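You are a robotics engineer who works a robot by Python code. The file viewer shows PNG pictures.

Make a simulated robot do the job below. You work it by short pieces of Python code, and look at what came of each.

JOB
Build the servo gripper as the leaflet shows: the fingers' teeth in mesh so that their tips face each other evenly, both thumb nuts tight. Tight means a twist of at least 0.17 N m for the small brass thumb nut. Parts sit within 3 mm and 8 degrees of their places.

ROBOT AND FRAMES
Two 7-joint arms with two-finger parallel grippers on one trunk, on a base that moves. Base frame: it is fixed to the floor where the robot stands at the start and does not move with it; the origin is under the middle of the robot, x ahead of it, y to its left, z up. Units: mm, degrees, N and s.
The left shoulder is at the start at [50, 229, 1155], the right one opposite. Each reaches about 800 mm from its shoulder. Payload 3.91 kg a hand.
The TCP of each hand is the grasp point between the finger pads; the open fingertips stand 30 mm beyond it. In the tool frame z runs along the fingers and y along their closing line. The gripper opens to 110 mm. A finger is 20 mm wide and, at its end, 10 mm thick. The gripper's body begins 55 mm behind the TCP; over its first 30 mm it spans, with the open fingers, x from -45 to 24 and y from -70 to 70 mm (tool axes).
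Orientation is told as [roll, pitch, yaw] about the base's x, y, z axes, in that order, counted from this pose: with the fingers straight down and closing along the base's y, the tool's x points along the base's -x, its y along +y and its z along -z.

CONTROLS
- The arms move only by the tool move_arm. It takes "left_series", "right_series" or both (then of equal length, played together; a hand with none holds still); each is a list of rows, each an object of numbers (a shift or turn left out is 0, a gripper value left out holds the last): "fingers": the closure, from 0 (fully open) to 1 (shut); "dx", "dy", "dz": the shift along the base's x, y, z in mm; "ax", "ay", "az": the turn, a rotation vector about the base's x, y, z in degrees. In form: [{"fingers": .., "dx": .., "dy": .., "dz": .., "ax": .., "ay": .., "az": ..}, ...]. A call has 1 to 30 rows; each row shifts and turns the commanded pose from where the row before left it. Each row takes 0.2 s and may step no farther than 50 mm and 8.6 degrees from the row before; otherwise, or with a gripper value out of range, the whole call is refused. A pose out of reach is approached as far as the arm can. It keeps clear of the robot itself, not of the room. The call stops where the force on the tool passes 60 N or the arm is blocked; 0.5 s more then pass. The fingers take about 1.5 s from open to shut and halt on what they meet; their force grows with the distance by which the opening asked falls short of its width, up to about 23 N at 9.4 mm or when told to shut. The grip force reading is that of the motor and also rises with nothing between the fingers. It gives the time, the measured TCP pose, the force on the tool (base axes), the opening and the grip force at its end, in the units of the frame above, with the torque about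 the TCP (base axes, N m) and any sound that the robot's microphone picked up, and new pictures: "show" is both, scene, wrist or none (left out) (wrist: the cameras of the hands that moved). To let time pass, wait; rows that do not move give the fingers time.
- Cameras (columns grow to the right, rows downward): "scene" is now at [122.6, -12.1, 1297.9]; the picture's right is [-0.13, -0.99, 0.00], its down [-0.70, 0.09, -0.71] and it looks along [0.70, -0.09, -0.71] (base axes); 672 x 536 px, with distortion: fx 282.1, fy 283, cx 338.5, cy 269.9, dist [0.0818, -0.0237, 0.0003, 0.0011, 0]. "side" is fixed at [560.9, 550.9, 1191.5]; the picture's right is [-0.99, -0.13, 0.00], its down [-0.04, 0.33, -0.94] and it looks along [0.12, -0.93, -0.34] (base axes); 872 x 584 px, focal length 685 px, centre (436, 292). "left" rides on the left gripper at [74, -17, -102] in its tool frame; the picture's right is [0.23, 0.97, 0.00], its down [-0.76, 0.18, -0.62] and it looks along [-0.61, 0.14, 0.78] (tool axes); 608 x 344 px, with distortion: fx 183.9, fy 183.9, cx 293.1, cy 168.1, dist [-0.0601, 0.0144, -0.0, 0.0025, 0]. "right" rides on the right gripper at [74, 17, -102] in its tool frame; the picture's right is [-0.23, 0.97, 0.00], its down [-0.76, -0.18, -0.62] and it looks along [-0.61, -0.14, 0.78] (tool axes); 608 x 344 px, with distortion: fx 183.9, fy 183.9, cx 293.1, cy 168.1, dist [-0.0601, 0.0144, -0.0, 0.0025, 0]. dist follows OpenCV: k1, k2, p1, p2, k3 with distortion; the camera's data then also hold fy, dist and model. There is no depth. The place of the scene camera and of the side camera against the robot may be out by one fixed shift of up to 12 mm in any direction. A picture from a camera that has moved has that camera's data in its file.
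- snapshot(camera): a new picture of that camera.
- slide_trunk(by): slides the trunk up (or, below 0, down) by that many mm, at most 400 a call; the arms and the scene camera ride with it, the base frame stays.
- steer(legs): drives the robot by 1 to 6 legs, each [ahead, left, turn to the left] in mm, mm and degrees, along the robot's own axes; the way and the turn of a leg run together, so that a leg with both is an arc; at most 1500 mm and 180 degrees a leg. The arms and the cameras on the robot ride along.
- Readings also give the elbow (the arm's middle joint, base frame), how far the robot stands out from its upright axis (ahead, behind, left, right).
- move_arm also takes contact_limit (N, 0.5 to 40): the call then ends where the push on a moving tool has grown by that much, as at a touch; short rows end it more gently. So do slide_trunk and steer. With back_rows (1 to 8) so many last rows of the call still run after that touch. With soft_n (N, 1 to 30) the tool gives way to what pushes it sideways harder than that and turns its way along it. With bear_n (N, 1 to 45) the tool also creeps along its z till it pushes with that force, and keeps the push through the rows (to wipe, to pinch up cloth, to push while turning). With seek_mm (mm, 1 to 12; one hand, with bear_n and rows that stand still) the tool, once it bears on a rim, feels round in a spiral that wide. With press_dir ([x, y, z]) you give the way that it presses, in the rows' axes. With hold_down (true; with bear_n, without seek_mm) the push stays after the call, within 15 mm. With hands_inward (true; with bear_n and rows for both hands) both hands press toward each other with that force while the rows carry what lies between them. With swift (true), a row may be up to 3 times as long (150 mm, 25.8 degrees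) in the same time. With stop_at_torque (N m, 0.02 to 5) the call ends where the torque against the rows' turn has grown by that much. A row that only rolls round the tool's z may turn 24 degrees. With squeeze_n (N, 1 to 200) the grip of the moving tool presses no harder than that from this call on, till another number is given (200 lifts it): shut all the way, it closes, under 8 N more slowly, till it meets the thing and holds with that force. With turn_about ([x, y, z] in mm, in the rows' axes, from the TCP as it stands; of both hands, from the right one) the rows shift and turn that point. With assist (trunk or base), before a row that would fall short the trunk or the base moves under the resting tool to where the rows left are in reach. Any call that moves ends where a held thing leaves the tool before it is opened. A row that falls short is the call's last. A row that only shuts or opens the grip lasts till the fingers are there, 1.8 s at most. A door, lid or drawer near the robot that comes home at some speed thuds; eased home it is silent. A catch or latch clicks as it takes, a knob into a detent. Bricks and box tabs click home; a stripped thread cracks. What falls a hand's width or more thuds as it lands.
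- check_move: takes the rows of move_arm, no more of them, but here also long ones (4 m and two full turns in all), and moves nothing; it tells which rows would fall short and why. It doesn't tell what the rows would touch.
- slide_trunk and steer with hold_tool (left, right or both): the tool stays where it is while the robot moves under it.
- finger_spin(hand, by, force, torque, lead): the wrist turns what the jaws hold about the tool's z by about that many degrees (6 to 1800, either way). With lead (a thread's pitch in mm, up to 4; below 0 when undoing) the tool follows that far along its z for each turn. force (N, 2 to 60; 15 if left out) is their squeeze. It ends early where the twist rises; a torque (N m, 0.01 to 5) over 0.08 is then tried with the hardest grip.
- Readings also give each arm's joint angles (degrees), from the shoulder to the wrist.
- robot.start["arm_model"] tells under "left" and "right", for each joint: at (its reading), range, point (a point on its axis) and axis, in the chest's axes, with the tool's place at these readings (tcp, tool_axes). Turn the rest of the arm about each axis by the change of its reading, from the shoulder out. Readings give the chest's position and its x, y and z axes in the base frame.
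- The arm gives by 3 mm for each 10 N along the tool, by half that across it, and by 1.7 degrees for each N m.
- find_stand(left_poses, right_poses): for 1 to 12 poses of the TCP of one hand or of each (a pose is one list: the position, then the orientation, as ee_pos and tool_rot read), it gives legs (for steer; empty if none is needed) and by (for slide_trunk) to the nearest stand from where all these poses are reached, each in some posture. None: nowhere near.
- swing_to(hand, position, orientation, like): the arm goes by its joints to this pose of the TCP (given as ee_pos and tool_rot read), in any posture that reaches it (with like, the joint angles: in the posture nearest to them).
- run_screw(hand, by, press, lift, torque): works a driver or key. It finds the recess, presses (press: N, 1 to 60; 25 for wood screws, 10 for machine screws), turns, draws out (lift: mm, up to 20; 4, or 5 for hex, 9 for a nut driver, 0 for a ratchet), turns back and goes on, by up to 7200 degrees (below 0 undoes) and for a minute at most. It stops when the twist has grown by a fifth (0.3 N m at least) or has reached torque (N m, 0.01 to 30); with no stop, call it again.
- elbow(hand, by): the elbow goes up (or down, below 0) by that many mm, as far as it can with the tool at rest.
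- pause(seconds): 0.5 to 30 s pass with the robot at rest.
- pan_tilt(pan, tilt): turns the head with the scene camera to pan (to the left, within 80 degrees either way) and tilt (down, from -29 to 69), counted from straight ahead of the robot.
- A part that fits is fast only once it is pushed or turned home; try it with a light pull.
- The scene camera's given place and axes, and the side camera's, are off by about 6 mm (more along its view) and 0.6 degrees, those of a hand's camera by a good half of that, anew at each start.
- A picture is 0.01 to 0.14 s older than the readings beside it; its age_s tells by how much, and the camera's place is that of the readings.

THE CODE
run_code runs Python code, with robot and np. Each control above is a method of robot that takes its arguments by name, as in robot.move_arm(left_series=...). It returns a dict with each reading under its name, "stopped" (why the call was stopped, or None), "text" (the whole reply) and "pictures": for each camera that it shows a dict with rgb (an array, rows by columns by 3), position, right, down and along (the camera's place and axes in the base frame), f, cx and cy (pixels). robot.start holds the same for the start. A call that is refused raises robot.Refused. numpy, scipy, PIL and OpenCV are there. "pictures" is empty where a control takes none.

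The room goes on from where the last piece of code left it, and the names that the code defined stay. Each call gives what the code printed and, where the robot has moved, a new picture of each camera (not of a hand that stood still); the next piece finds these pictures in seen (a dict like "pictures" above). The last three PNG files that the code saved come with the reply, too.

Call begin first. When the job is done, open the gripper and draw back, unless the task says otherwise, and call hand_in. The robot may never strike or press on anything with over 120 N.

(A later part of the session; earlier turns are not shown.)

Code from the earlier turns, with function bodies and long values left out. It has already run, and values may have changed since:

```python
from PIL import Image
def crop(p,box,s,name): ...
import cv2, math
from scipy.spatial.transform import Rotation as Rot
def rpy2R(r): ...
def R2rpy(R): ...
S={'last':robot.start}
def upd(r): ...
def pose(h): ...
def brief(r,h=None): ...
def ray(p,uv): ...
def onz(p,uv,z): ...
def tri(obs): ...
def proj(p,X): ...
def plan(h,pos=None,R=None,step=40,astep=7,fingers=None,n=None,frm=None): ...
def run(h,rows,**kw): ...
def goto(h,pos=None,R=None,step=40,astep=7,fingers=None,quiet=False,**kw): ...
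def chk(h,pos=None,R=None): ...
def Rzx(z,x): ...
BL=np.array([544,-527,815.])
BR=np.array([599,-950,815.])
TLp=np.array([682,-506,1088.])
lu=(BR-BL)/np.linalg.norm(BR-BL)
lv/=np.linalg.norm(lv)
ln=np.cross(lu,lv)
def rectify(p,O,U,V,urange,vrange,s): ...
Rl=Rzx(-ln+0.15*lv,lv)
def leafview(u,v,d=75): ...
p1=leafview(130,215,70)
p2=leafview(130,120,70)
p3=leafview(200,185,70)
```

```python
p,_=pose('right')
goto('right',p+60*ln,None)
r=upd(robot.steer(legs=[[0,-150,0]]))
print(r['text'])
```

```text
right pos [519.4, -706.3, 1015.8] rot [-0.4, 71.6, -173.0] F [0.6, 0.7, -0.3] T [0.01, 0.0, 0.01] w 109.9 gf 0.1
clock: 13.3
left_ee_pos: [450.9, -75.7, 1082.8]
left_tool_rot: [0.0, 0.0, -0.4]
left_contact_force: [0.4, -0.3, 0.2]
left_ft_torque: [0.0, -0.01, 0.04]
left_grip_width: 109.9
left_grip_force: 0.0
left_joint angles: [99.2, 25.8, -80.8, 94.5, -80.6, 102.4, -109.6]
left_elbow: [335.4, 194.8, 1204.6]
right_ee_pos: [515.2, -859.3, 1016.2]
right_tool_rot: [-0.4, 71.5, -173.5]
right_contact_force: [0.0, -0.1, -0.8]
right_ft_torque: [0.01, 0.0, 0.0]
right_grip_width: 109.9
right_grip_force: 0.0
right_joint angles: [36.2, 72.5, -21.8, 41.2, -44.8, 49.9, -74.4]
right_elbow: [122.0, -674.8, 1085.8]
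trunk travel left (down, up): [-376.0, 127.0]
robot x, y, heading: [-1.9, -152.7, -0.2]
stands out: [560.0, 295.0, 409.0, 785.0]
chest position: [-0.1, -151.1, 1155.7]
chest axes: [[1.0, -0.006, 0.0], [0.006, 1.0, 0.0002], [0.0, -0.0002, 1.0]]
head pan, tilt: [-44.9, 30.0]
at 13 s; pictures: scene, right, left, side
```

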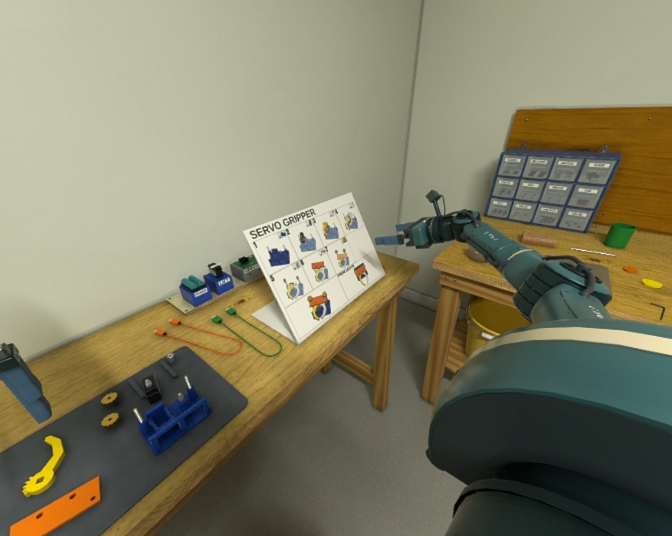

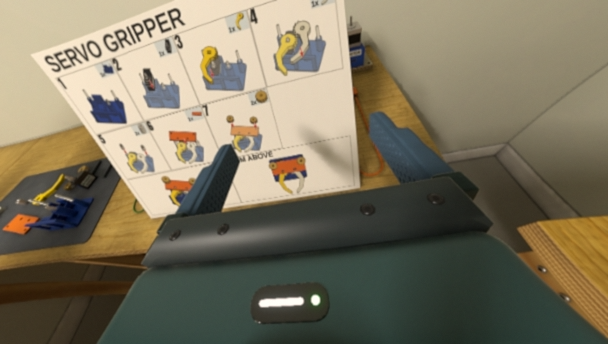

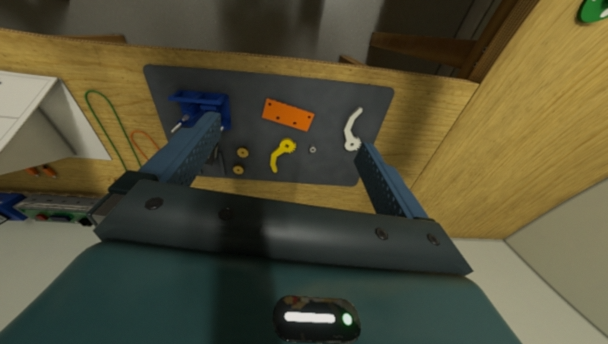

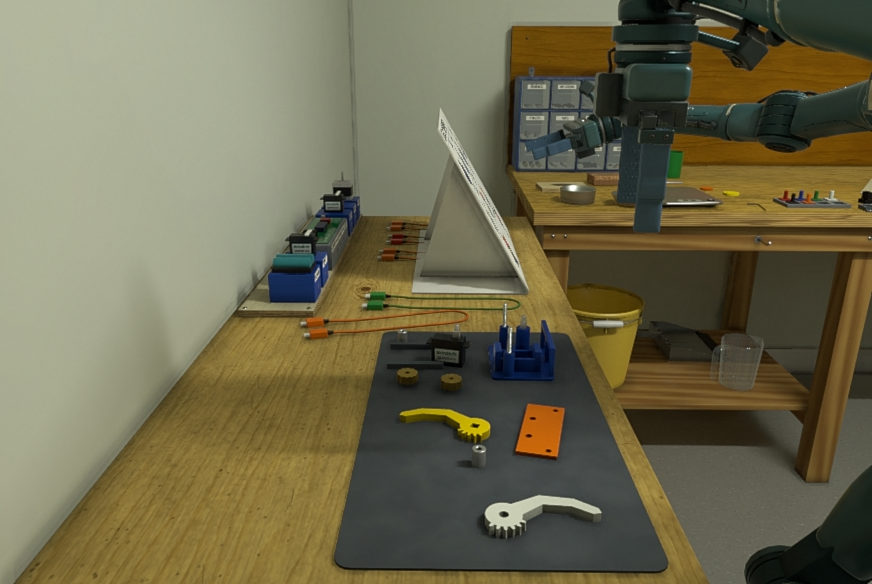

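```python
p4=leafview(270,225,72)
Image.fromarray(rectify(p4,BL,lu,lv,(190,410),(170,290),6)).save('a.png')
chk('right',BL+235*lu+50*lv+72*ln,Rl);print(BL+235*lu+50*lv+72*ln)
p5=leafview(235,55,72)
Image.fromarray(rectify(p5,BL,lu,lv,(30,390),(0,110),4)).save('b.png')
Image.fromarray(rectify(p5,BL,lu,lv,(240,360),(0,100),9)).save('c.png')
```

```text
right pos [613.5, -793.8, 1041.7] rot [-0.2, 71.5, -172.8] F [-0.4, -0.1, 0.8] T [0.04, 0.0, 0.0] w 109.9 gf 0.1
every row is in reach
[ 533.29495801 -765.37005515  892.29242448]
right pos [535.1, -764.2, 892.9] rot [-0.3, 71.6, -172.8] F [0.1, 0.7, -0.8] T [0.06, -0.01, 0.04] w 109.9 gf 0.0
at 17 s; pictures: scene, right, side, a.png, b.png, c.png
```

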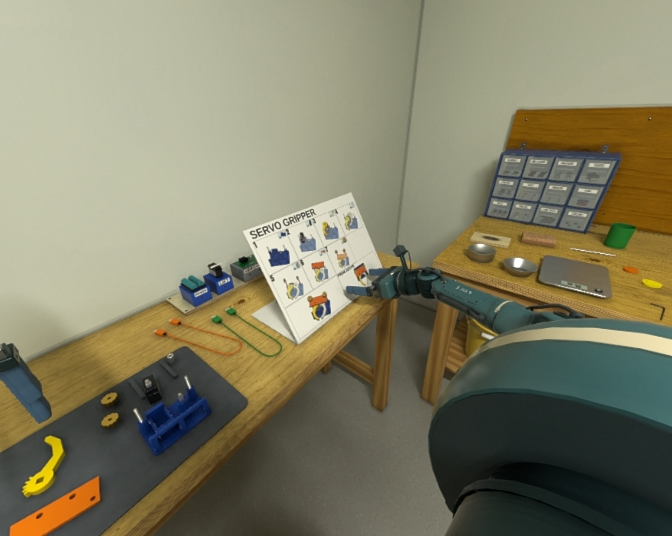

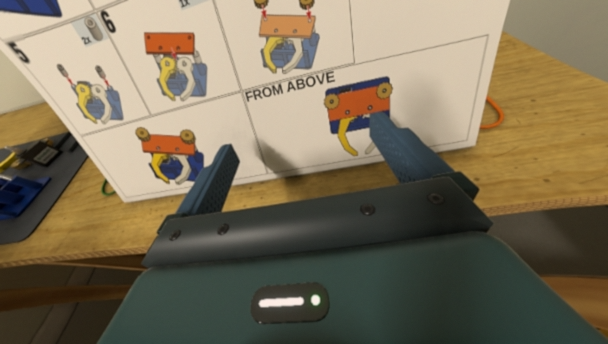

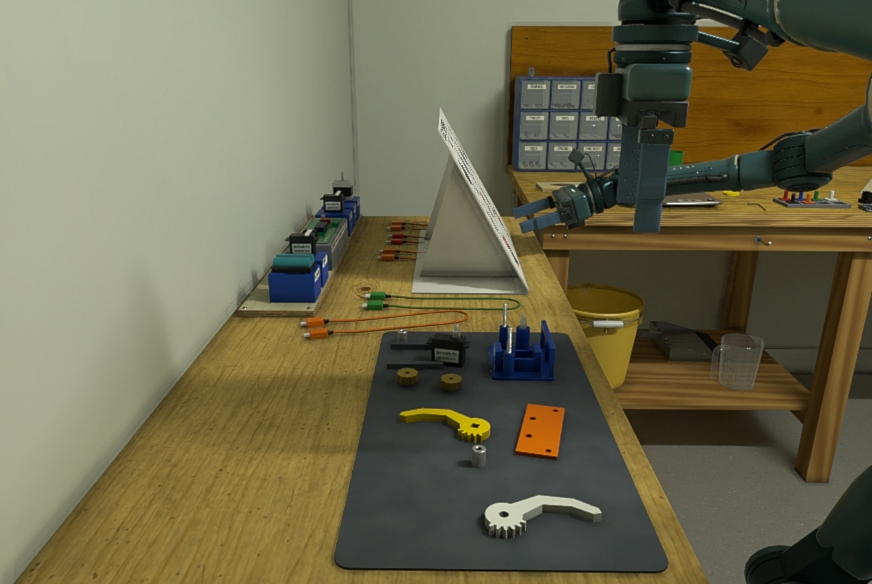

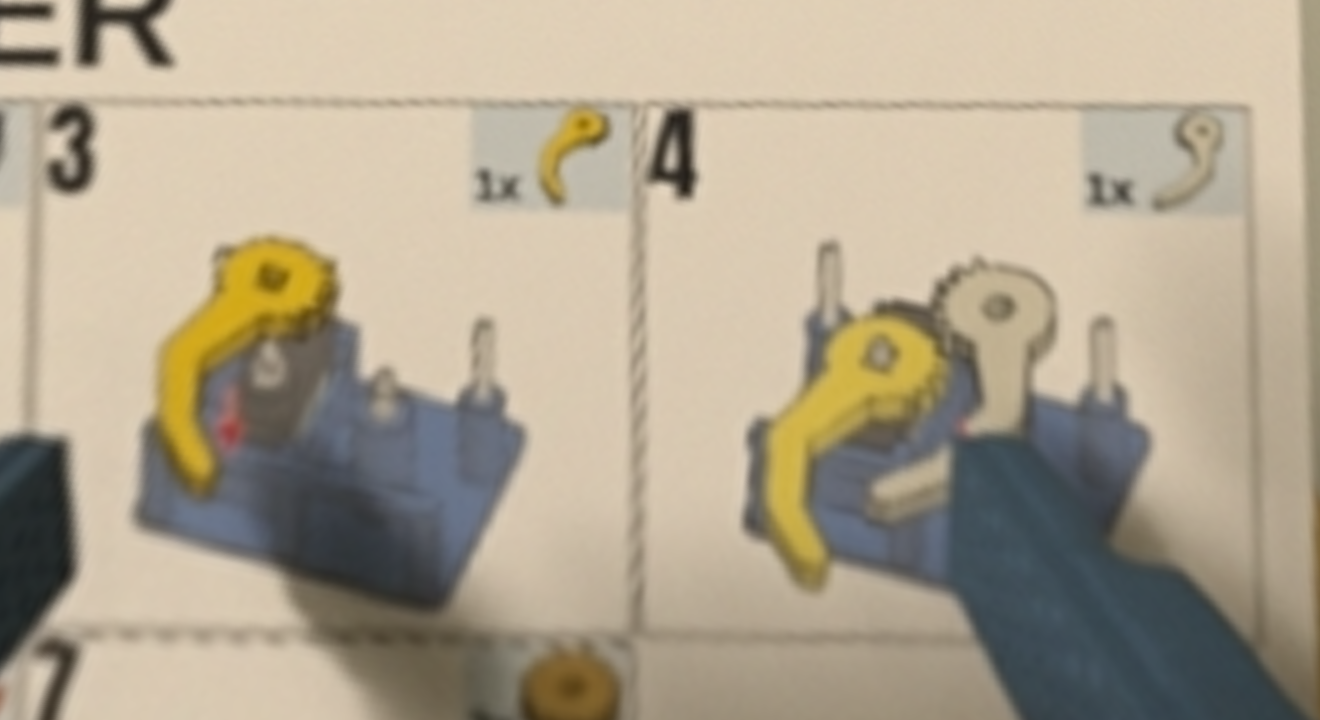

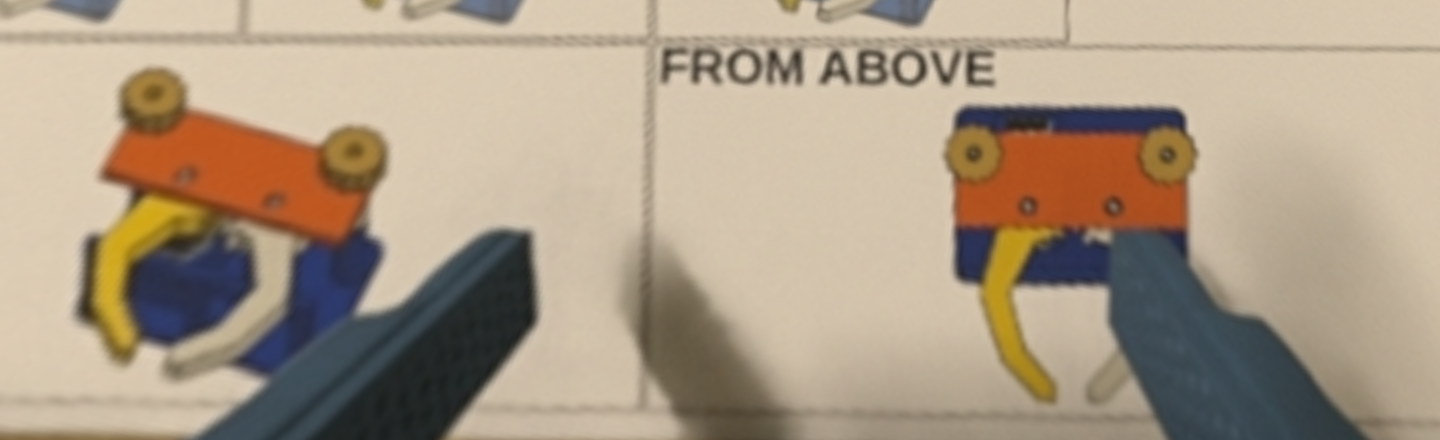

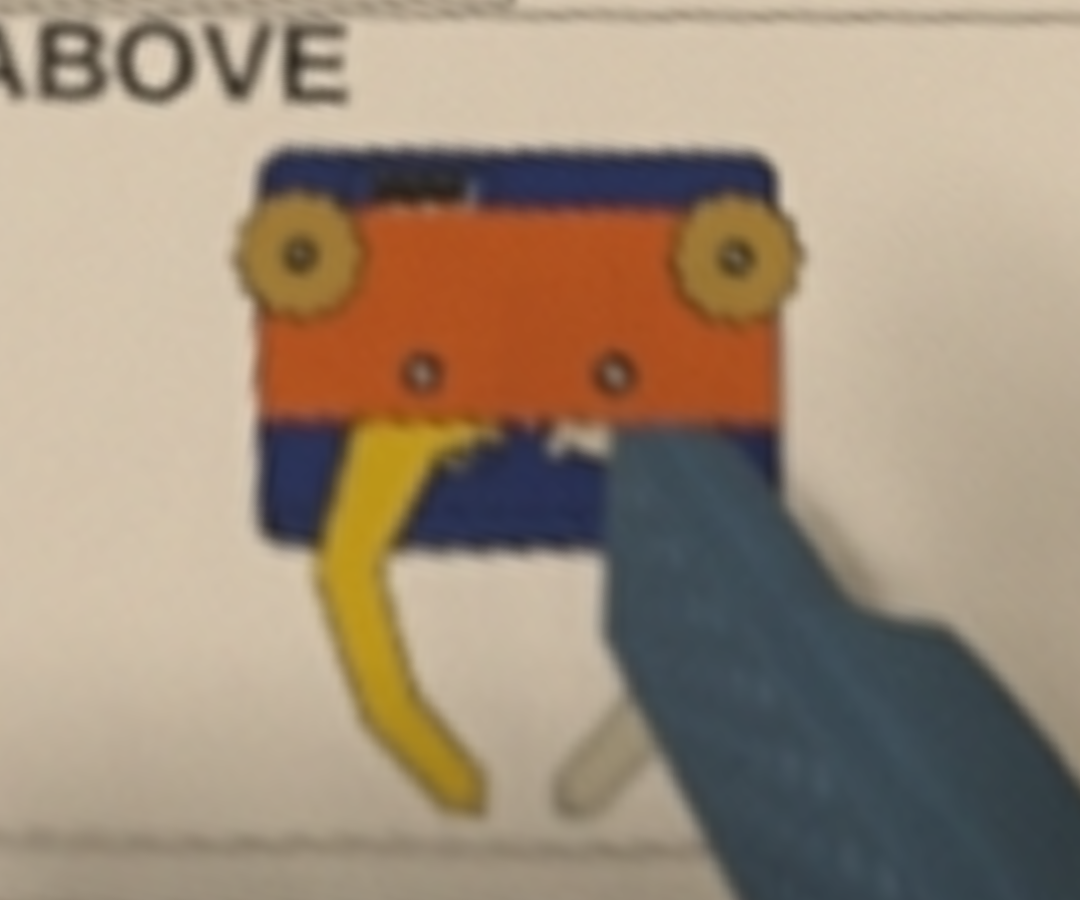

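```python
p6=leafview(270,45,70)
Image.fromarray(rectify(p6,BL,lu,lv,(240,360),(0,100),9)).save('c.png')
p,_=pose('right')
r=goto('right',p+100*ln+np.array([0,60,60]),None)
```

```text
right pos [535.7, -801.8, 882.1] rot [0.7, 71.2, -171.8] F [-0.3, 0.1, 0.1] T [0.02, -0.02, -0.01] w 109.9 gf 0.1
right pos [445.9, -751.6, 987.8] rot [0.6, 71.1, -171.8] F [-0.4, -0.1, 0.1] T [-0.03, 0.03, -0.01] w 109.9 gf 0.1
at 19 s; pictures: scene, right, side, c.png
```

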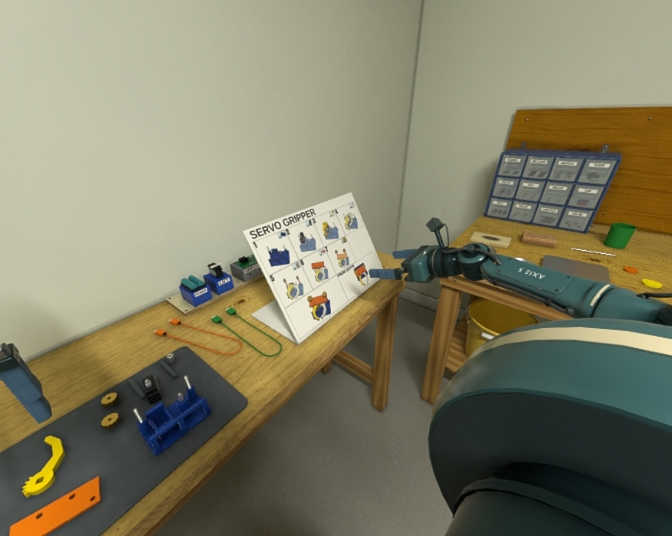

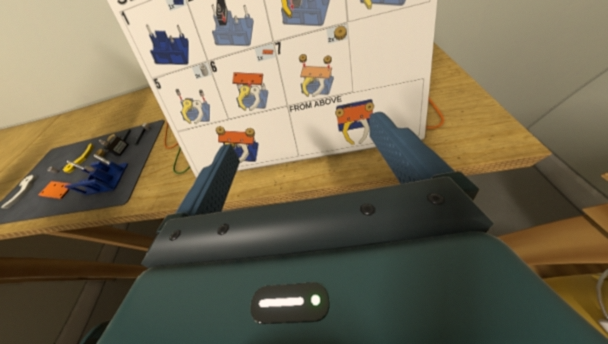

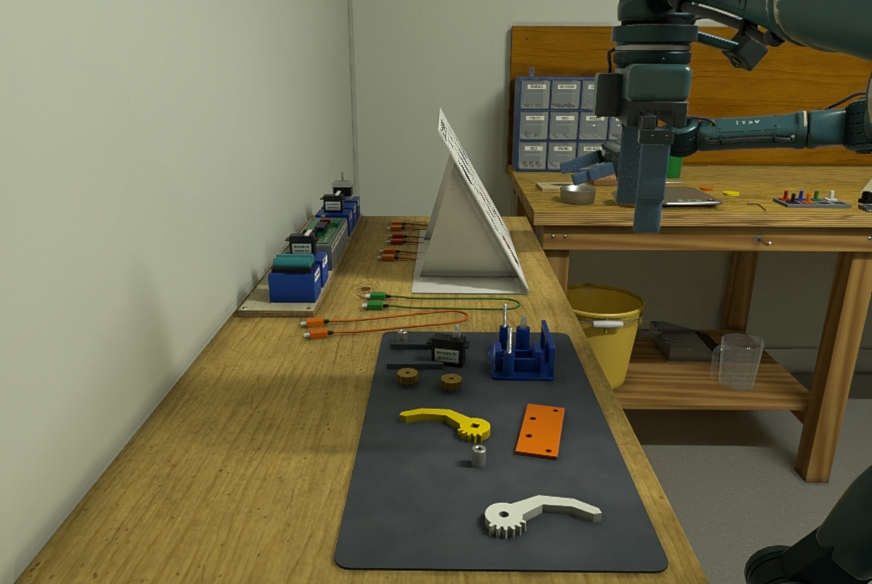

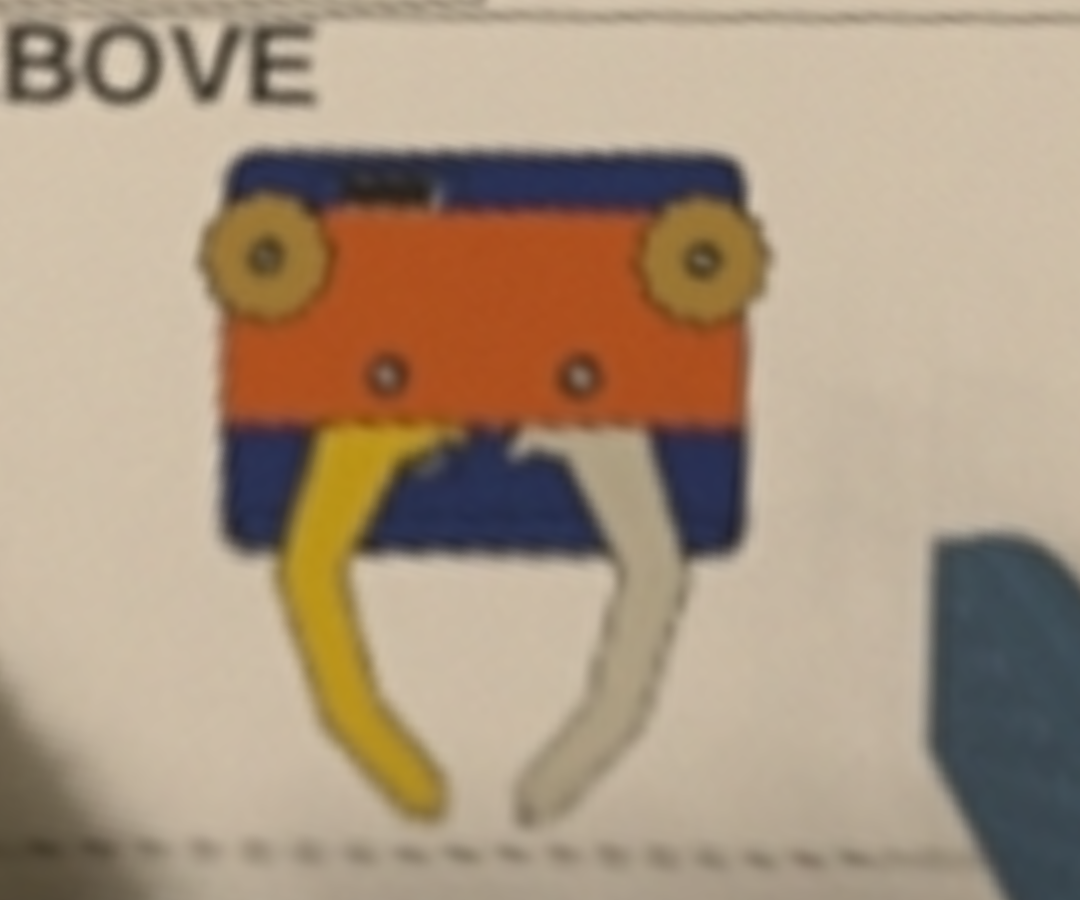

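```python
from scipy.optimize import least_squares
AM=robot.start['arm_model']
def chest():
    r=S['last'];return np.array(r['chest position']),np.array(r['chest axes']).T
def fk(h,q):
    m=AM[h];T=np.eye(4);pts=[]
    for i in range(7):
        a=np.array(m['axis'][i]);a=a/np.linalg.norm(a);p=np.array(m['point'][i])
        pts.append(T[:3,:3]@p+T[:3,3])
        Rr=Rot.from_rotvec(a*np.radians(q[i]-m['at'][i])).as_matrix()
        Ti=np.eye(4);Ti[:3,:3]=Rr;Ti[:3,3]=p-Rr@p;T=T@Ti
    c,C=chest()
    return c+C@(T[:3,:3]@np.array(m['tcp'])+T[:3,3]), C@T[:3,:3]@np.array(m['tool_axes']).T,[c+C@x for x in pts]
print(fk('right',S['last']['right_joint angles'])[:2],pose('right'))
def iks(h,pos,R,n=25,seed=0):
    rg=np.array(AM[h]['range']);rng=np.random.default_rng(seed);out=[]
    mid=rg.mean(1);hw=(rg[:,1]-rg[:,0])/2
    def f(q):
        p,Rr,_=fk(h,q)
        return np.r_[p-pos,Rot.from_matrix(Rr@R.T).as_rotvec(degrees=True)*3,0.5*((q-mid)/hw)**3]
    for k in range(n):
        s=least_squares(f,rng.uniform(rg[:,0],rg[:,1]),bounds=(rg[:,0],rg[:,1]),max_nfev=60)
        if np.linalg.norm(s.fun[:6])<1 and not any(np.abs(s.x-o).max()<15 for o in out): out.append(s.x)
    return out
for yaw in (0,90,180):
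    for q in iks('right',np.array([550,-240,860.]),rpy2R([0,0,yaw]),n=10): print(yaw,q.round(0),fk('right',q)[2][3].round(0))
```

```text
(array([ 445.71051351, -751.46357249,  987.81537603]), array([[ 0.32024124,  0.13074918,  0.93828925],
       [ 0.04615309, -0.99142522,  0.12240128],
       [ 0.94621363,  0.00410567, -0.32351714]])) (array([ 445.9, -751.6,  987.8]), array([[ 0.32060576,  0.1328152 ,  0.93785504],
       [ 0.0462    , -0.99113501,  0.12456702],
       [ 0.94608536,  0.00339199, -0.32389966]]))
0 [  97.   11. -126.   67.  112.  -62.   48.] [ 355. -426. 1183.]
0 [  76.   17.  -86.   67. -102.   84. -130.] [ 342. -454. 1084.]
0 [ 66.  15. -68.  67.  63. -94.  46.] [ 330. -444. 1039.]
90 [  97.   11. -126.   67.  -68.   62.  138.] [ 355. -426. 1183.]
90 [ 79.  17. -91.  67. -98.  82. 140.] [ 345. -455. 1097.]
90 [ 70.  16. -76.  67.  69. -90. -42.] [ 335. -450. 1057.]
180 [ 100.    9. -132.   67.  -62.   59.   46.] [ 355. -416. 1196.]
180 [  64.   14.  -64.   67.   59.  -96. -135.] [ 326. -440. 1029.]
at 19 s; pictures: none, as the robot has not moved
```

```python
r=goto('left',(450,120,1083),None)
chk('right',(420,-480,1120),None)
r=goto('right',(420,-480,1120),None)
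r=upd(robot.pan_tilt(pan=-5,tilt=45))
qs=iks('right',np.array([480,-260,1050.]),rpy2R([0,0,0]),n=10)
for q in qs: print(q.round(0),fk('right',q)[2][3].round(0))
print(r['right_joint angles'])
```

```text
left pos [446.0, 118.2, 1084.2] rot [-0.2, -0.2, -0.4] F [0.4, -0.2, 0.2] T [0.03, -0.01, -0.02] w 109.9 gf 0.1
every row is in reach
right pos [420.0, -481.8, 1120.4] rot [1.1, 71.1, -171.7] F [0.8, 0.0, 0.1] T [-0.03, 0.0, 0.03] w 109.9 gf 0.0
[ 110.   28. -102.   91.  -73.   87. -120.] [ 314. -511. 1247.]
[ 99.  29. -87.  91.  98. -97.  62.] [ 324. -514. 1201.]
[-32.5, 73.4, 46.3, 143.1, -132.7, 50.8, 44.1]
at 24 s; pictures: scene, right, left, side
```

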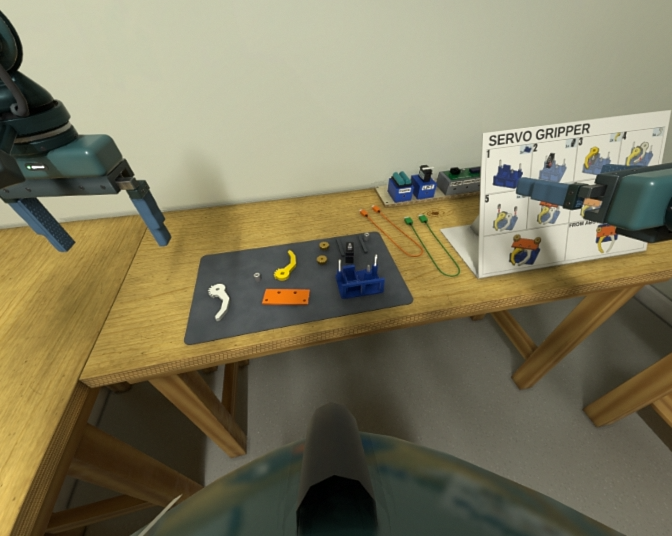

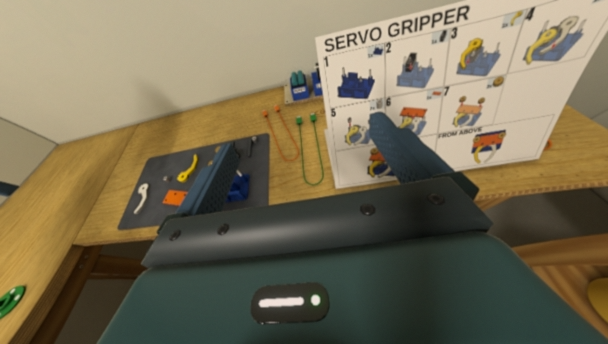

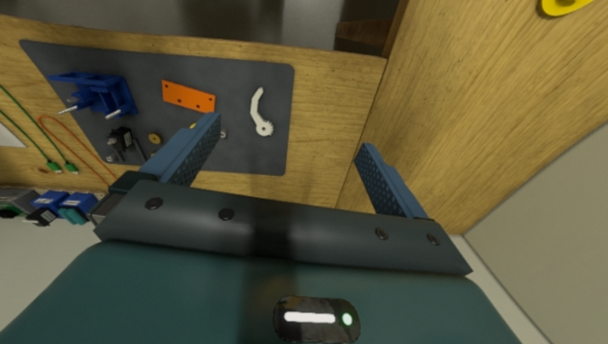

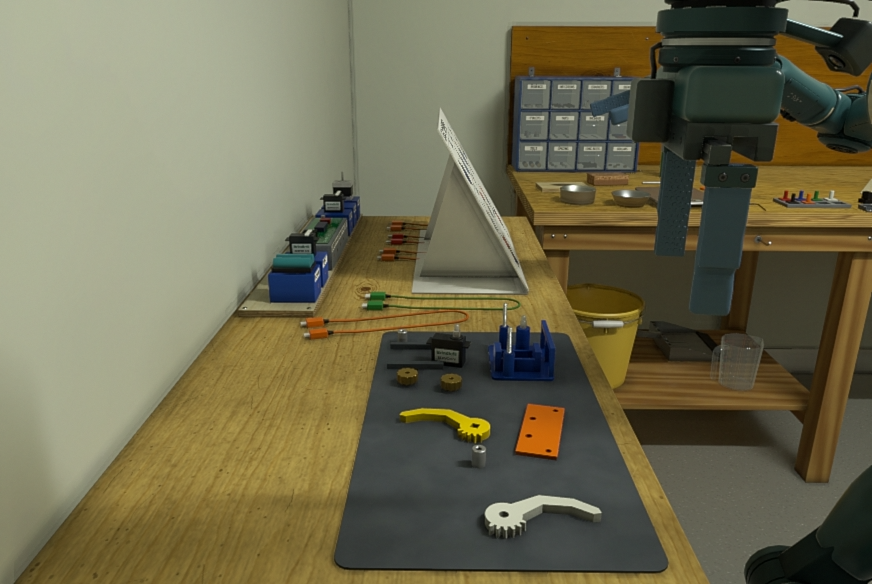

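```python
q0=np.array(S['last']['right_joint angles'])
qs=iks('right',np.array([450,-260,1080.]),rpy2R([0,0,0]),n=30,seed=3)
for q in qs: print(q.round(0),fk('right',q)[2][3].round(0))
q1=[q for q in qs if q[5]<0][0]
for t in np.linspace(0,1,11):
    p,Rr,pts=fk('right',q0+(q1-q0)*t);print(round(t,1),p.round(0),pts[3].round(0),pts[5].round(0))
```

```text
[113.  31. -99.  97. 110. -90.  64.] [ 303. -522. 1261.]
[ 114.   30. -101.   97.  -69.   89. -116.] [ 301. -521. 1266.]
0.0 [ 419. -481. 1120.] [  17. -681. 1085.] [ 241. -504. 1181.]
0.1 [ 422. -425. 1128.] [  31. -673. 1054.] [ 261. -517. 1170.]
0.2 [ 426. -390. 1174.] [  58. -663. 1028.] [ 287. -518. 1158.]
0.3 [ 444. -385. 1225.] [  95. -651. 1010.] [ 318. -506. 1151.]
0.4 [ 484. -389. 1253.] [ 140. -636. 1005.] [ 351. -480. 1152.]
0.5 [ 537. -372. 1246.] [ 188. -620. 1016.] [ 382. -442. 1162.]
0.6 [ 579. -323. 1211.] [ 234. -602. 1042.] [ 407. -397. 1179.]
0.7 [ 588. -263. 1159.] [ 272. -582. 1083.] [ 424. -351. 1200.]
0.8 [ 560. -225. 1105.] [ 298. -563. 1136.] [ 435. -309. 1221.]
0.9 [ 509. -228. 1073.] [ 309. -542. 1197.] [ 442. -277. 1244.]
1.0 [ 450. -260. 1080.] [ 303. -522. 1261.] [ 450. -260. 1270.]
at 24 s; pictures: none, as the robot has not moved
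```

```python
r=upd(robot.swing_to(hand='right',position=[450,-260,1080],orientation=[0,0,0],like=[float(a) for a in q1]))
print(r['text'])
```

```text
clock: 30.1
left_ee_pos: [446.0, 117.9, 1084.3]
left_tool_rot: [0.0, 0.0, -0.3]
left_contact_force: [0.4, -0.1, 0.3]
left_ft_torque: [0.0, 0.01, 0.01]
left_grip_width: 109.9
left_grip_force: 0.2
left_joint angles: [101.3, 55.8, -82.8, 102.0, -80.1, 104.7, -132.1]
left_elbow: [239.8, 322.2, 1197.4]
right_ee_pos: [448.9, -259.7, 1080.2]
right_tool_rot: [0.3, 0.1, -0.2]
right_contact_force: [0.6, 0.4, 0.2]
right_ft_torque: [-0.01, -0.01, -0.01]
right_grip_width: 109.9
right_grip_force: 0.0
right_joint angles: [110.6, 31.0, -96.0, 97.0, 108.1, -92.4, 65.2]
right_elbow: [305.3, -524.6, 1247.5]
trunk travel left (down, up): [-376.0, 127.0]
robot x, y, heading: [-1.9, -153.0, -0.2]
stands out: [496.0, 295.0, 539.0, 434.0]
chest position: [-0.8, -150.8, 1154.7]
chest axes: [[1.0, -0.006, 0.0], [0.006, 1.0, 0.0001], [0.0, -0.0001, 1.0]]
head pan, tilt: [-5.0, 45.0]
at 30 s; pictures: scene, right, side
```

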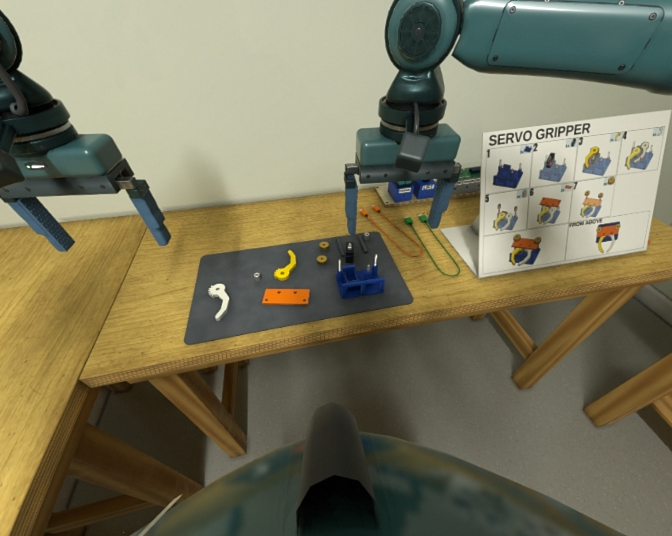

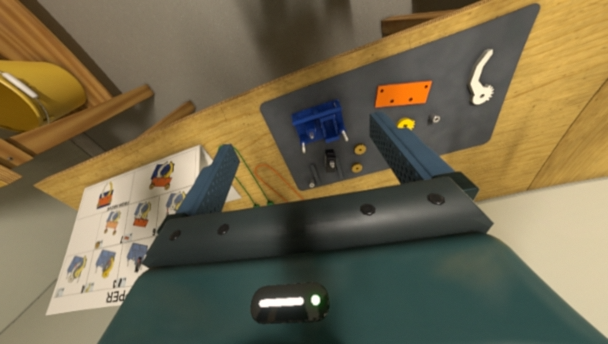

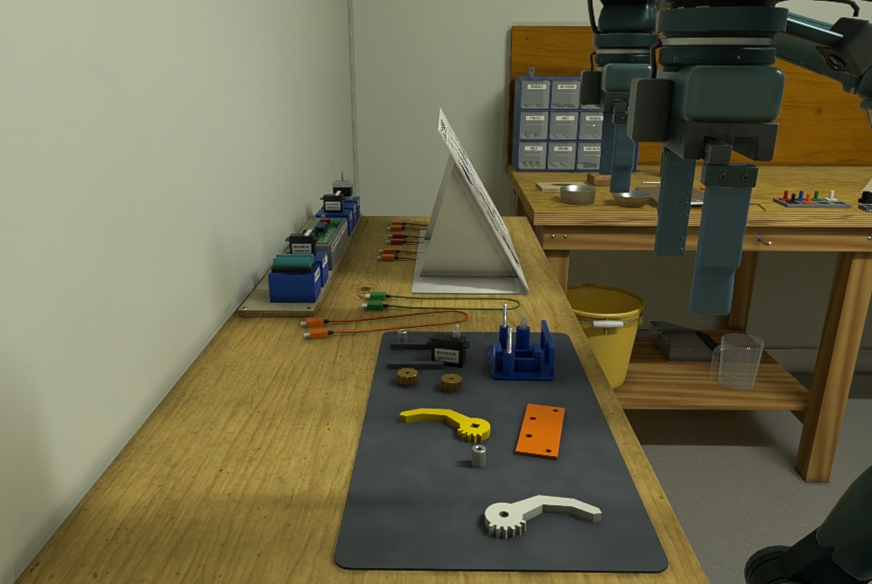

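```python
import pickle
def shot(cam,n=3):
    acc=None
    for i in range(n):
        r=upd(robot.snapshot(camera=cam)) if False else robot.snapshot(camera=cam)
        p=dict(r['pictures'][cam])
        acc=p['rgb'].astype(float) if acc is None else acc+p['rgb']
    p['f32']=(acc/n).astype(np.float32);p['rgb']=np.clip(acc/n+0.5,0,255).astype(np.uint8);p['cam']=cam
    if cam in('left','right'):
        if cam+'_ee_pos' in r: upd(r)
        p['tcp'],p['R']=pose(cam);p['w']=S['last'][cam+'_grip_width']
    return p
r=robot.snapshot(camera='right');print(r.keys())
def Ry(y): return rpy2R([0,0,y])
def gy(h,pos,yaw,**kw): return goto(h,pos,Ry(yaw),**kw)
gy('right',(531,-83,960),0)
V=[]
V.append(shot('right'))
gy('right',(531,-83,885),0)
V.append(shot('right'))
gy('right',(531,-83,885),0)
print(S['last']['text'])
```

```text
dict_keys(['stopped', 'text', 'taken', 'pictures'])
right pos [532.1, -84.9, 961.0] rot [-0.2, -0.2, 0.0] F [0.3, 0.5, 0.1] T [-0.01, 0.0, -0.02] w 109.9 gf 0.0
right pos [532.2, -81.1, 884.7] rot [-0.2, -0.2, 0.0] F [0.0, -0.4, -0.5] T [-0.02, -0.02, 0.0] w 109.9 gf 0.2
right pos [529.3, -82.9, 887.6] rot [0.4, 0.2, 0.0] F [0.7, -0.7, -0.4] T [0.02, 0.0, 0.0] w 109.9 gf 0.0
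clock: 33.6
left_ee_pos: [446.0, 117.7, 1084.3]
left_tool_rot: [0.0, 0.0, -0.3]
left_contact_force: [-0.5, 0.0, 0.0]
left_ft_torque: [-0.02, 0.02, -0.02]
left_grip_width: 109.9
left_grip_force: 0.0
left_joint angles: [100.7, 56.0, -83.1, 102.4, -80.6, 104.0, -132.1]
left_elbow: [239.0, 323.5, 1199.8]
right_ee_pos: [529.3, -82.9, 887.6]
right_tool_rot: [0.4, 0.2, 0.0]
right_contact_force: [0.7, -0.7, -0.4]
right_ft_torque: [0.02, 0.0, 0.0]
right_grip_width: 109.9
right_grip_force: 0.0
right_joint angles: [86.1, -8.4, -103.0, 48.6, 95.7, -78.0, 56.4]
right_elbow: [351.9, -318.5, 1136.3]
right joints allow a turn about the tool's z of: [120.0, -220.0]
trunk travel left (down, up): [-381.0, 122.0]
robot x, y, heading: [-1.9, -153.0, -0.2]
stands out: [578.0, 295.0, 540.0, 295.0]
chest position: [-0.8, -151.7, 1160.4]
chest axes: [[1.0, -0.006, 0.0], [0.006, 1.0, 0.0002], [0.0, -0.0002, 1.0]]
head pan, tilt: [-5.0, 45.0]
at 34 s; pictures: scene, right, side
```

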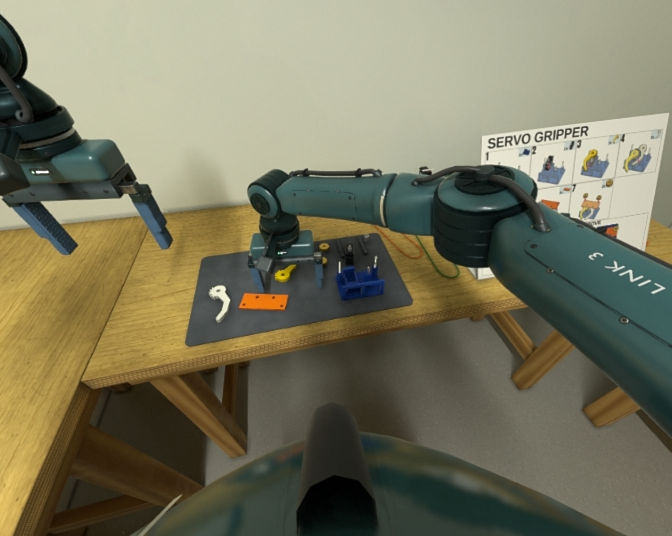

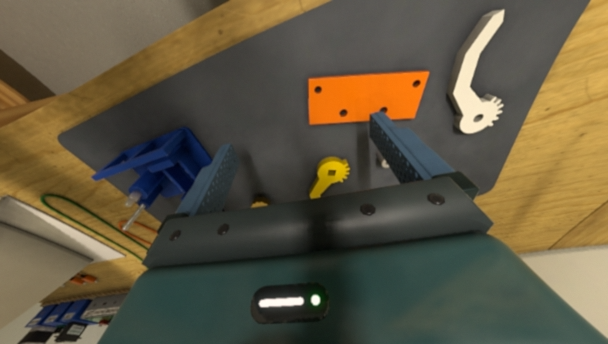

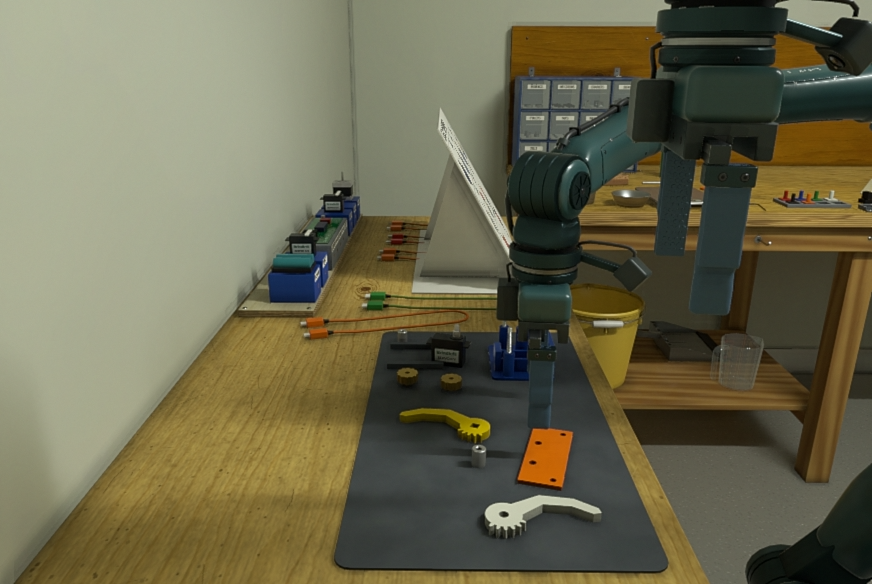

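```python
Image.fromarray(np.vstack([V[0]['rgb'],V[1]['rgb']])).resize((1216,1376),Image.BICUBIC).save('a.png')
crop(seen['side'],(330,280,680,584),3,'b.png')
print(tri([(seen['scene'],(264,302)),(seen['side'],(546,458))]))
print(r.keys())
```

```text
(array([526.56502084, -33.79210392, 814.02974198]), [0.26, 0.26])
dict_keys(['stopped', 'text', 'taken', 'pictures'])
at 34 s; pictures: a.png, b.png
```

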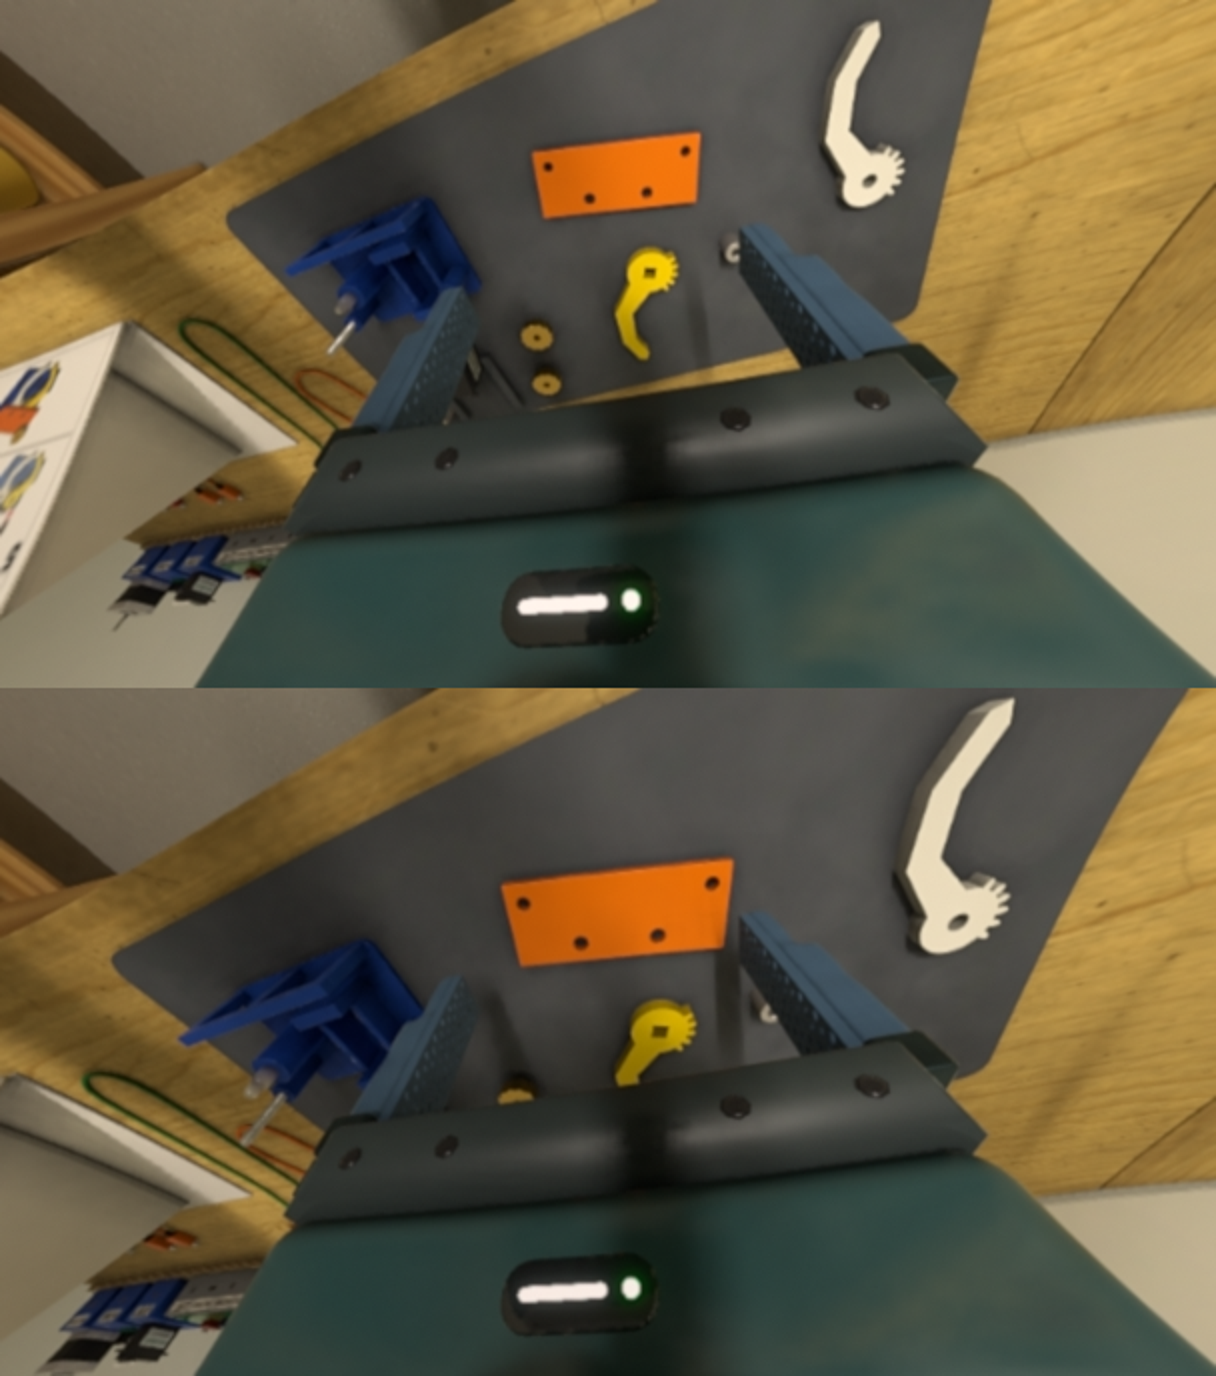

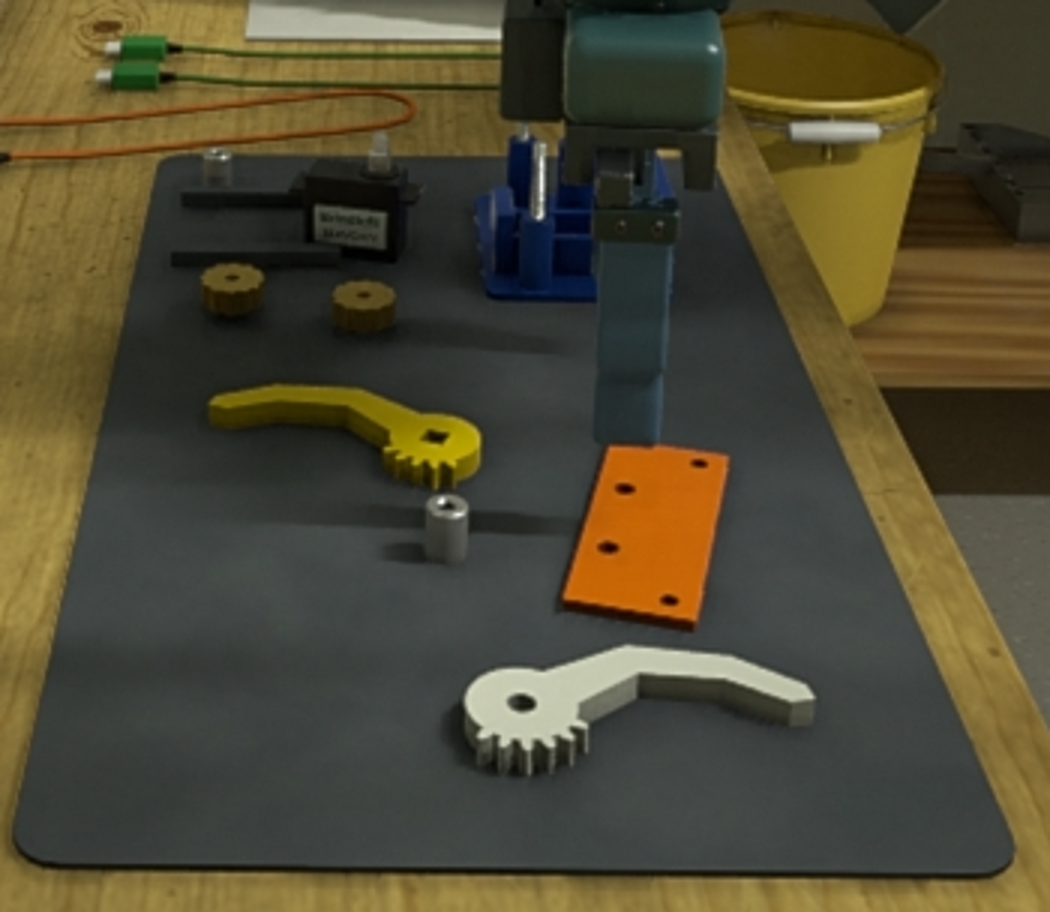

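```python
gy('right',(500,-150,1000),0)
r=upd(robot.steer(legs=[[60,45,0]]))
print(r['text'])
```

```text
right pos [499.3, -151.8, 997.9] rot [-0.2, 0.3, 0.1] F [-0.3, 0.1, -0.4] T [-0.01, 0.04, -0.03] w 109.9 gf 0.0
clock: 36.3
left_ee_pos: [507.5, 164.3, 1082.9]
left_tool_rot: [0.0, 0.0, -0.2]
left_contact_force: [0.9, 0.2, -0.5]
left_ft_torque: [0.0, 0.01, 0.04]
left_grip_width: 109.9
left_grip_force: 0.0
left_joint angles: [100.7, 56.0, -83.1, 102.4, -80.6, 104.0, -132.1]
left_elbow: [296.6, 369.3, 1197.8]
right_ee_pos: [560.0, -106.6, 999.0]
right_tool_rot: [-0.2, 0.4, 0.2]
right_contact_force: [0.1, -0.4, 0.1]
right_ft_torque: [0.0, 0.02, 0.03]
right_grip_width: 109.9
right_grip_force: 0.1
right_joint angles: [98.5, 9.5, -97.7, 75.4, 99.9, -86.5, 64.6]
right_elbow: [414.4, -369.5, 1200.9]
trunk travel left (down, up): [-381.0, 122.0]
robot x, y, heading: [53.7, -109.0, -0.1]
stands out: [546.0, 295.0, 540.0, 324.0]
chest position: [59.7, -106.6, 1161.0]
chest axes: [[1.0, -0.0042, -0.0005], [0.0042, 1.0, -0.0003], [0.0005, 0.0003, 1.0]]
head pan, tilt: [-5.0, 45.0]
at 36 s; pictures: scene, right, left, side
```

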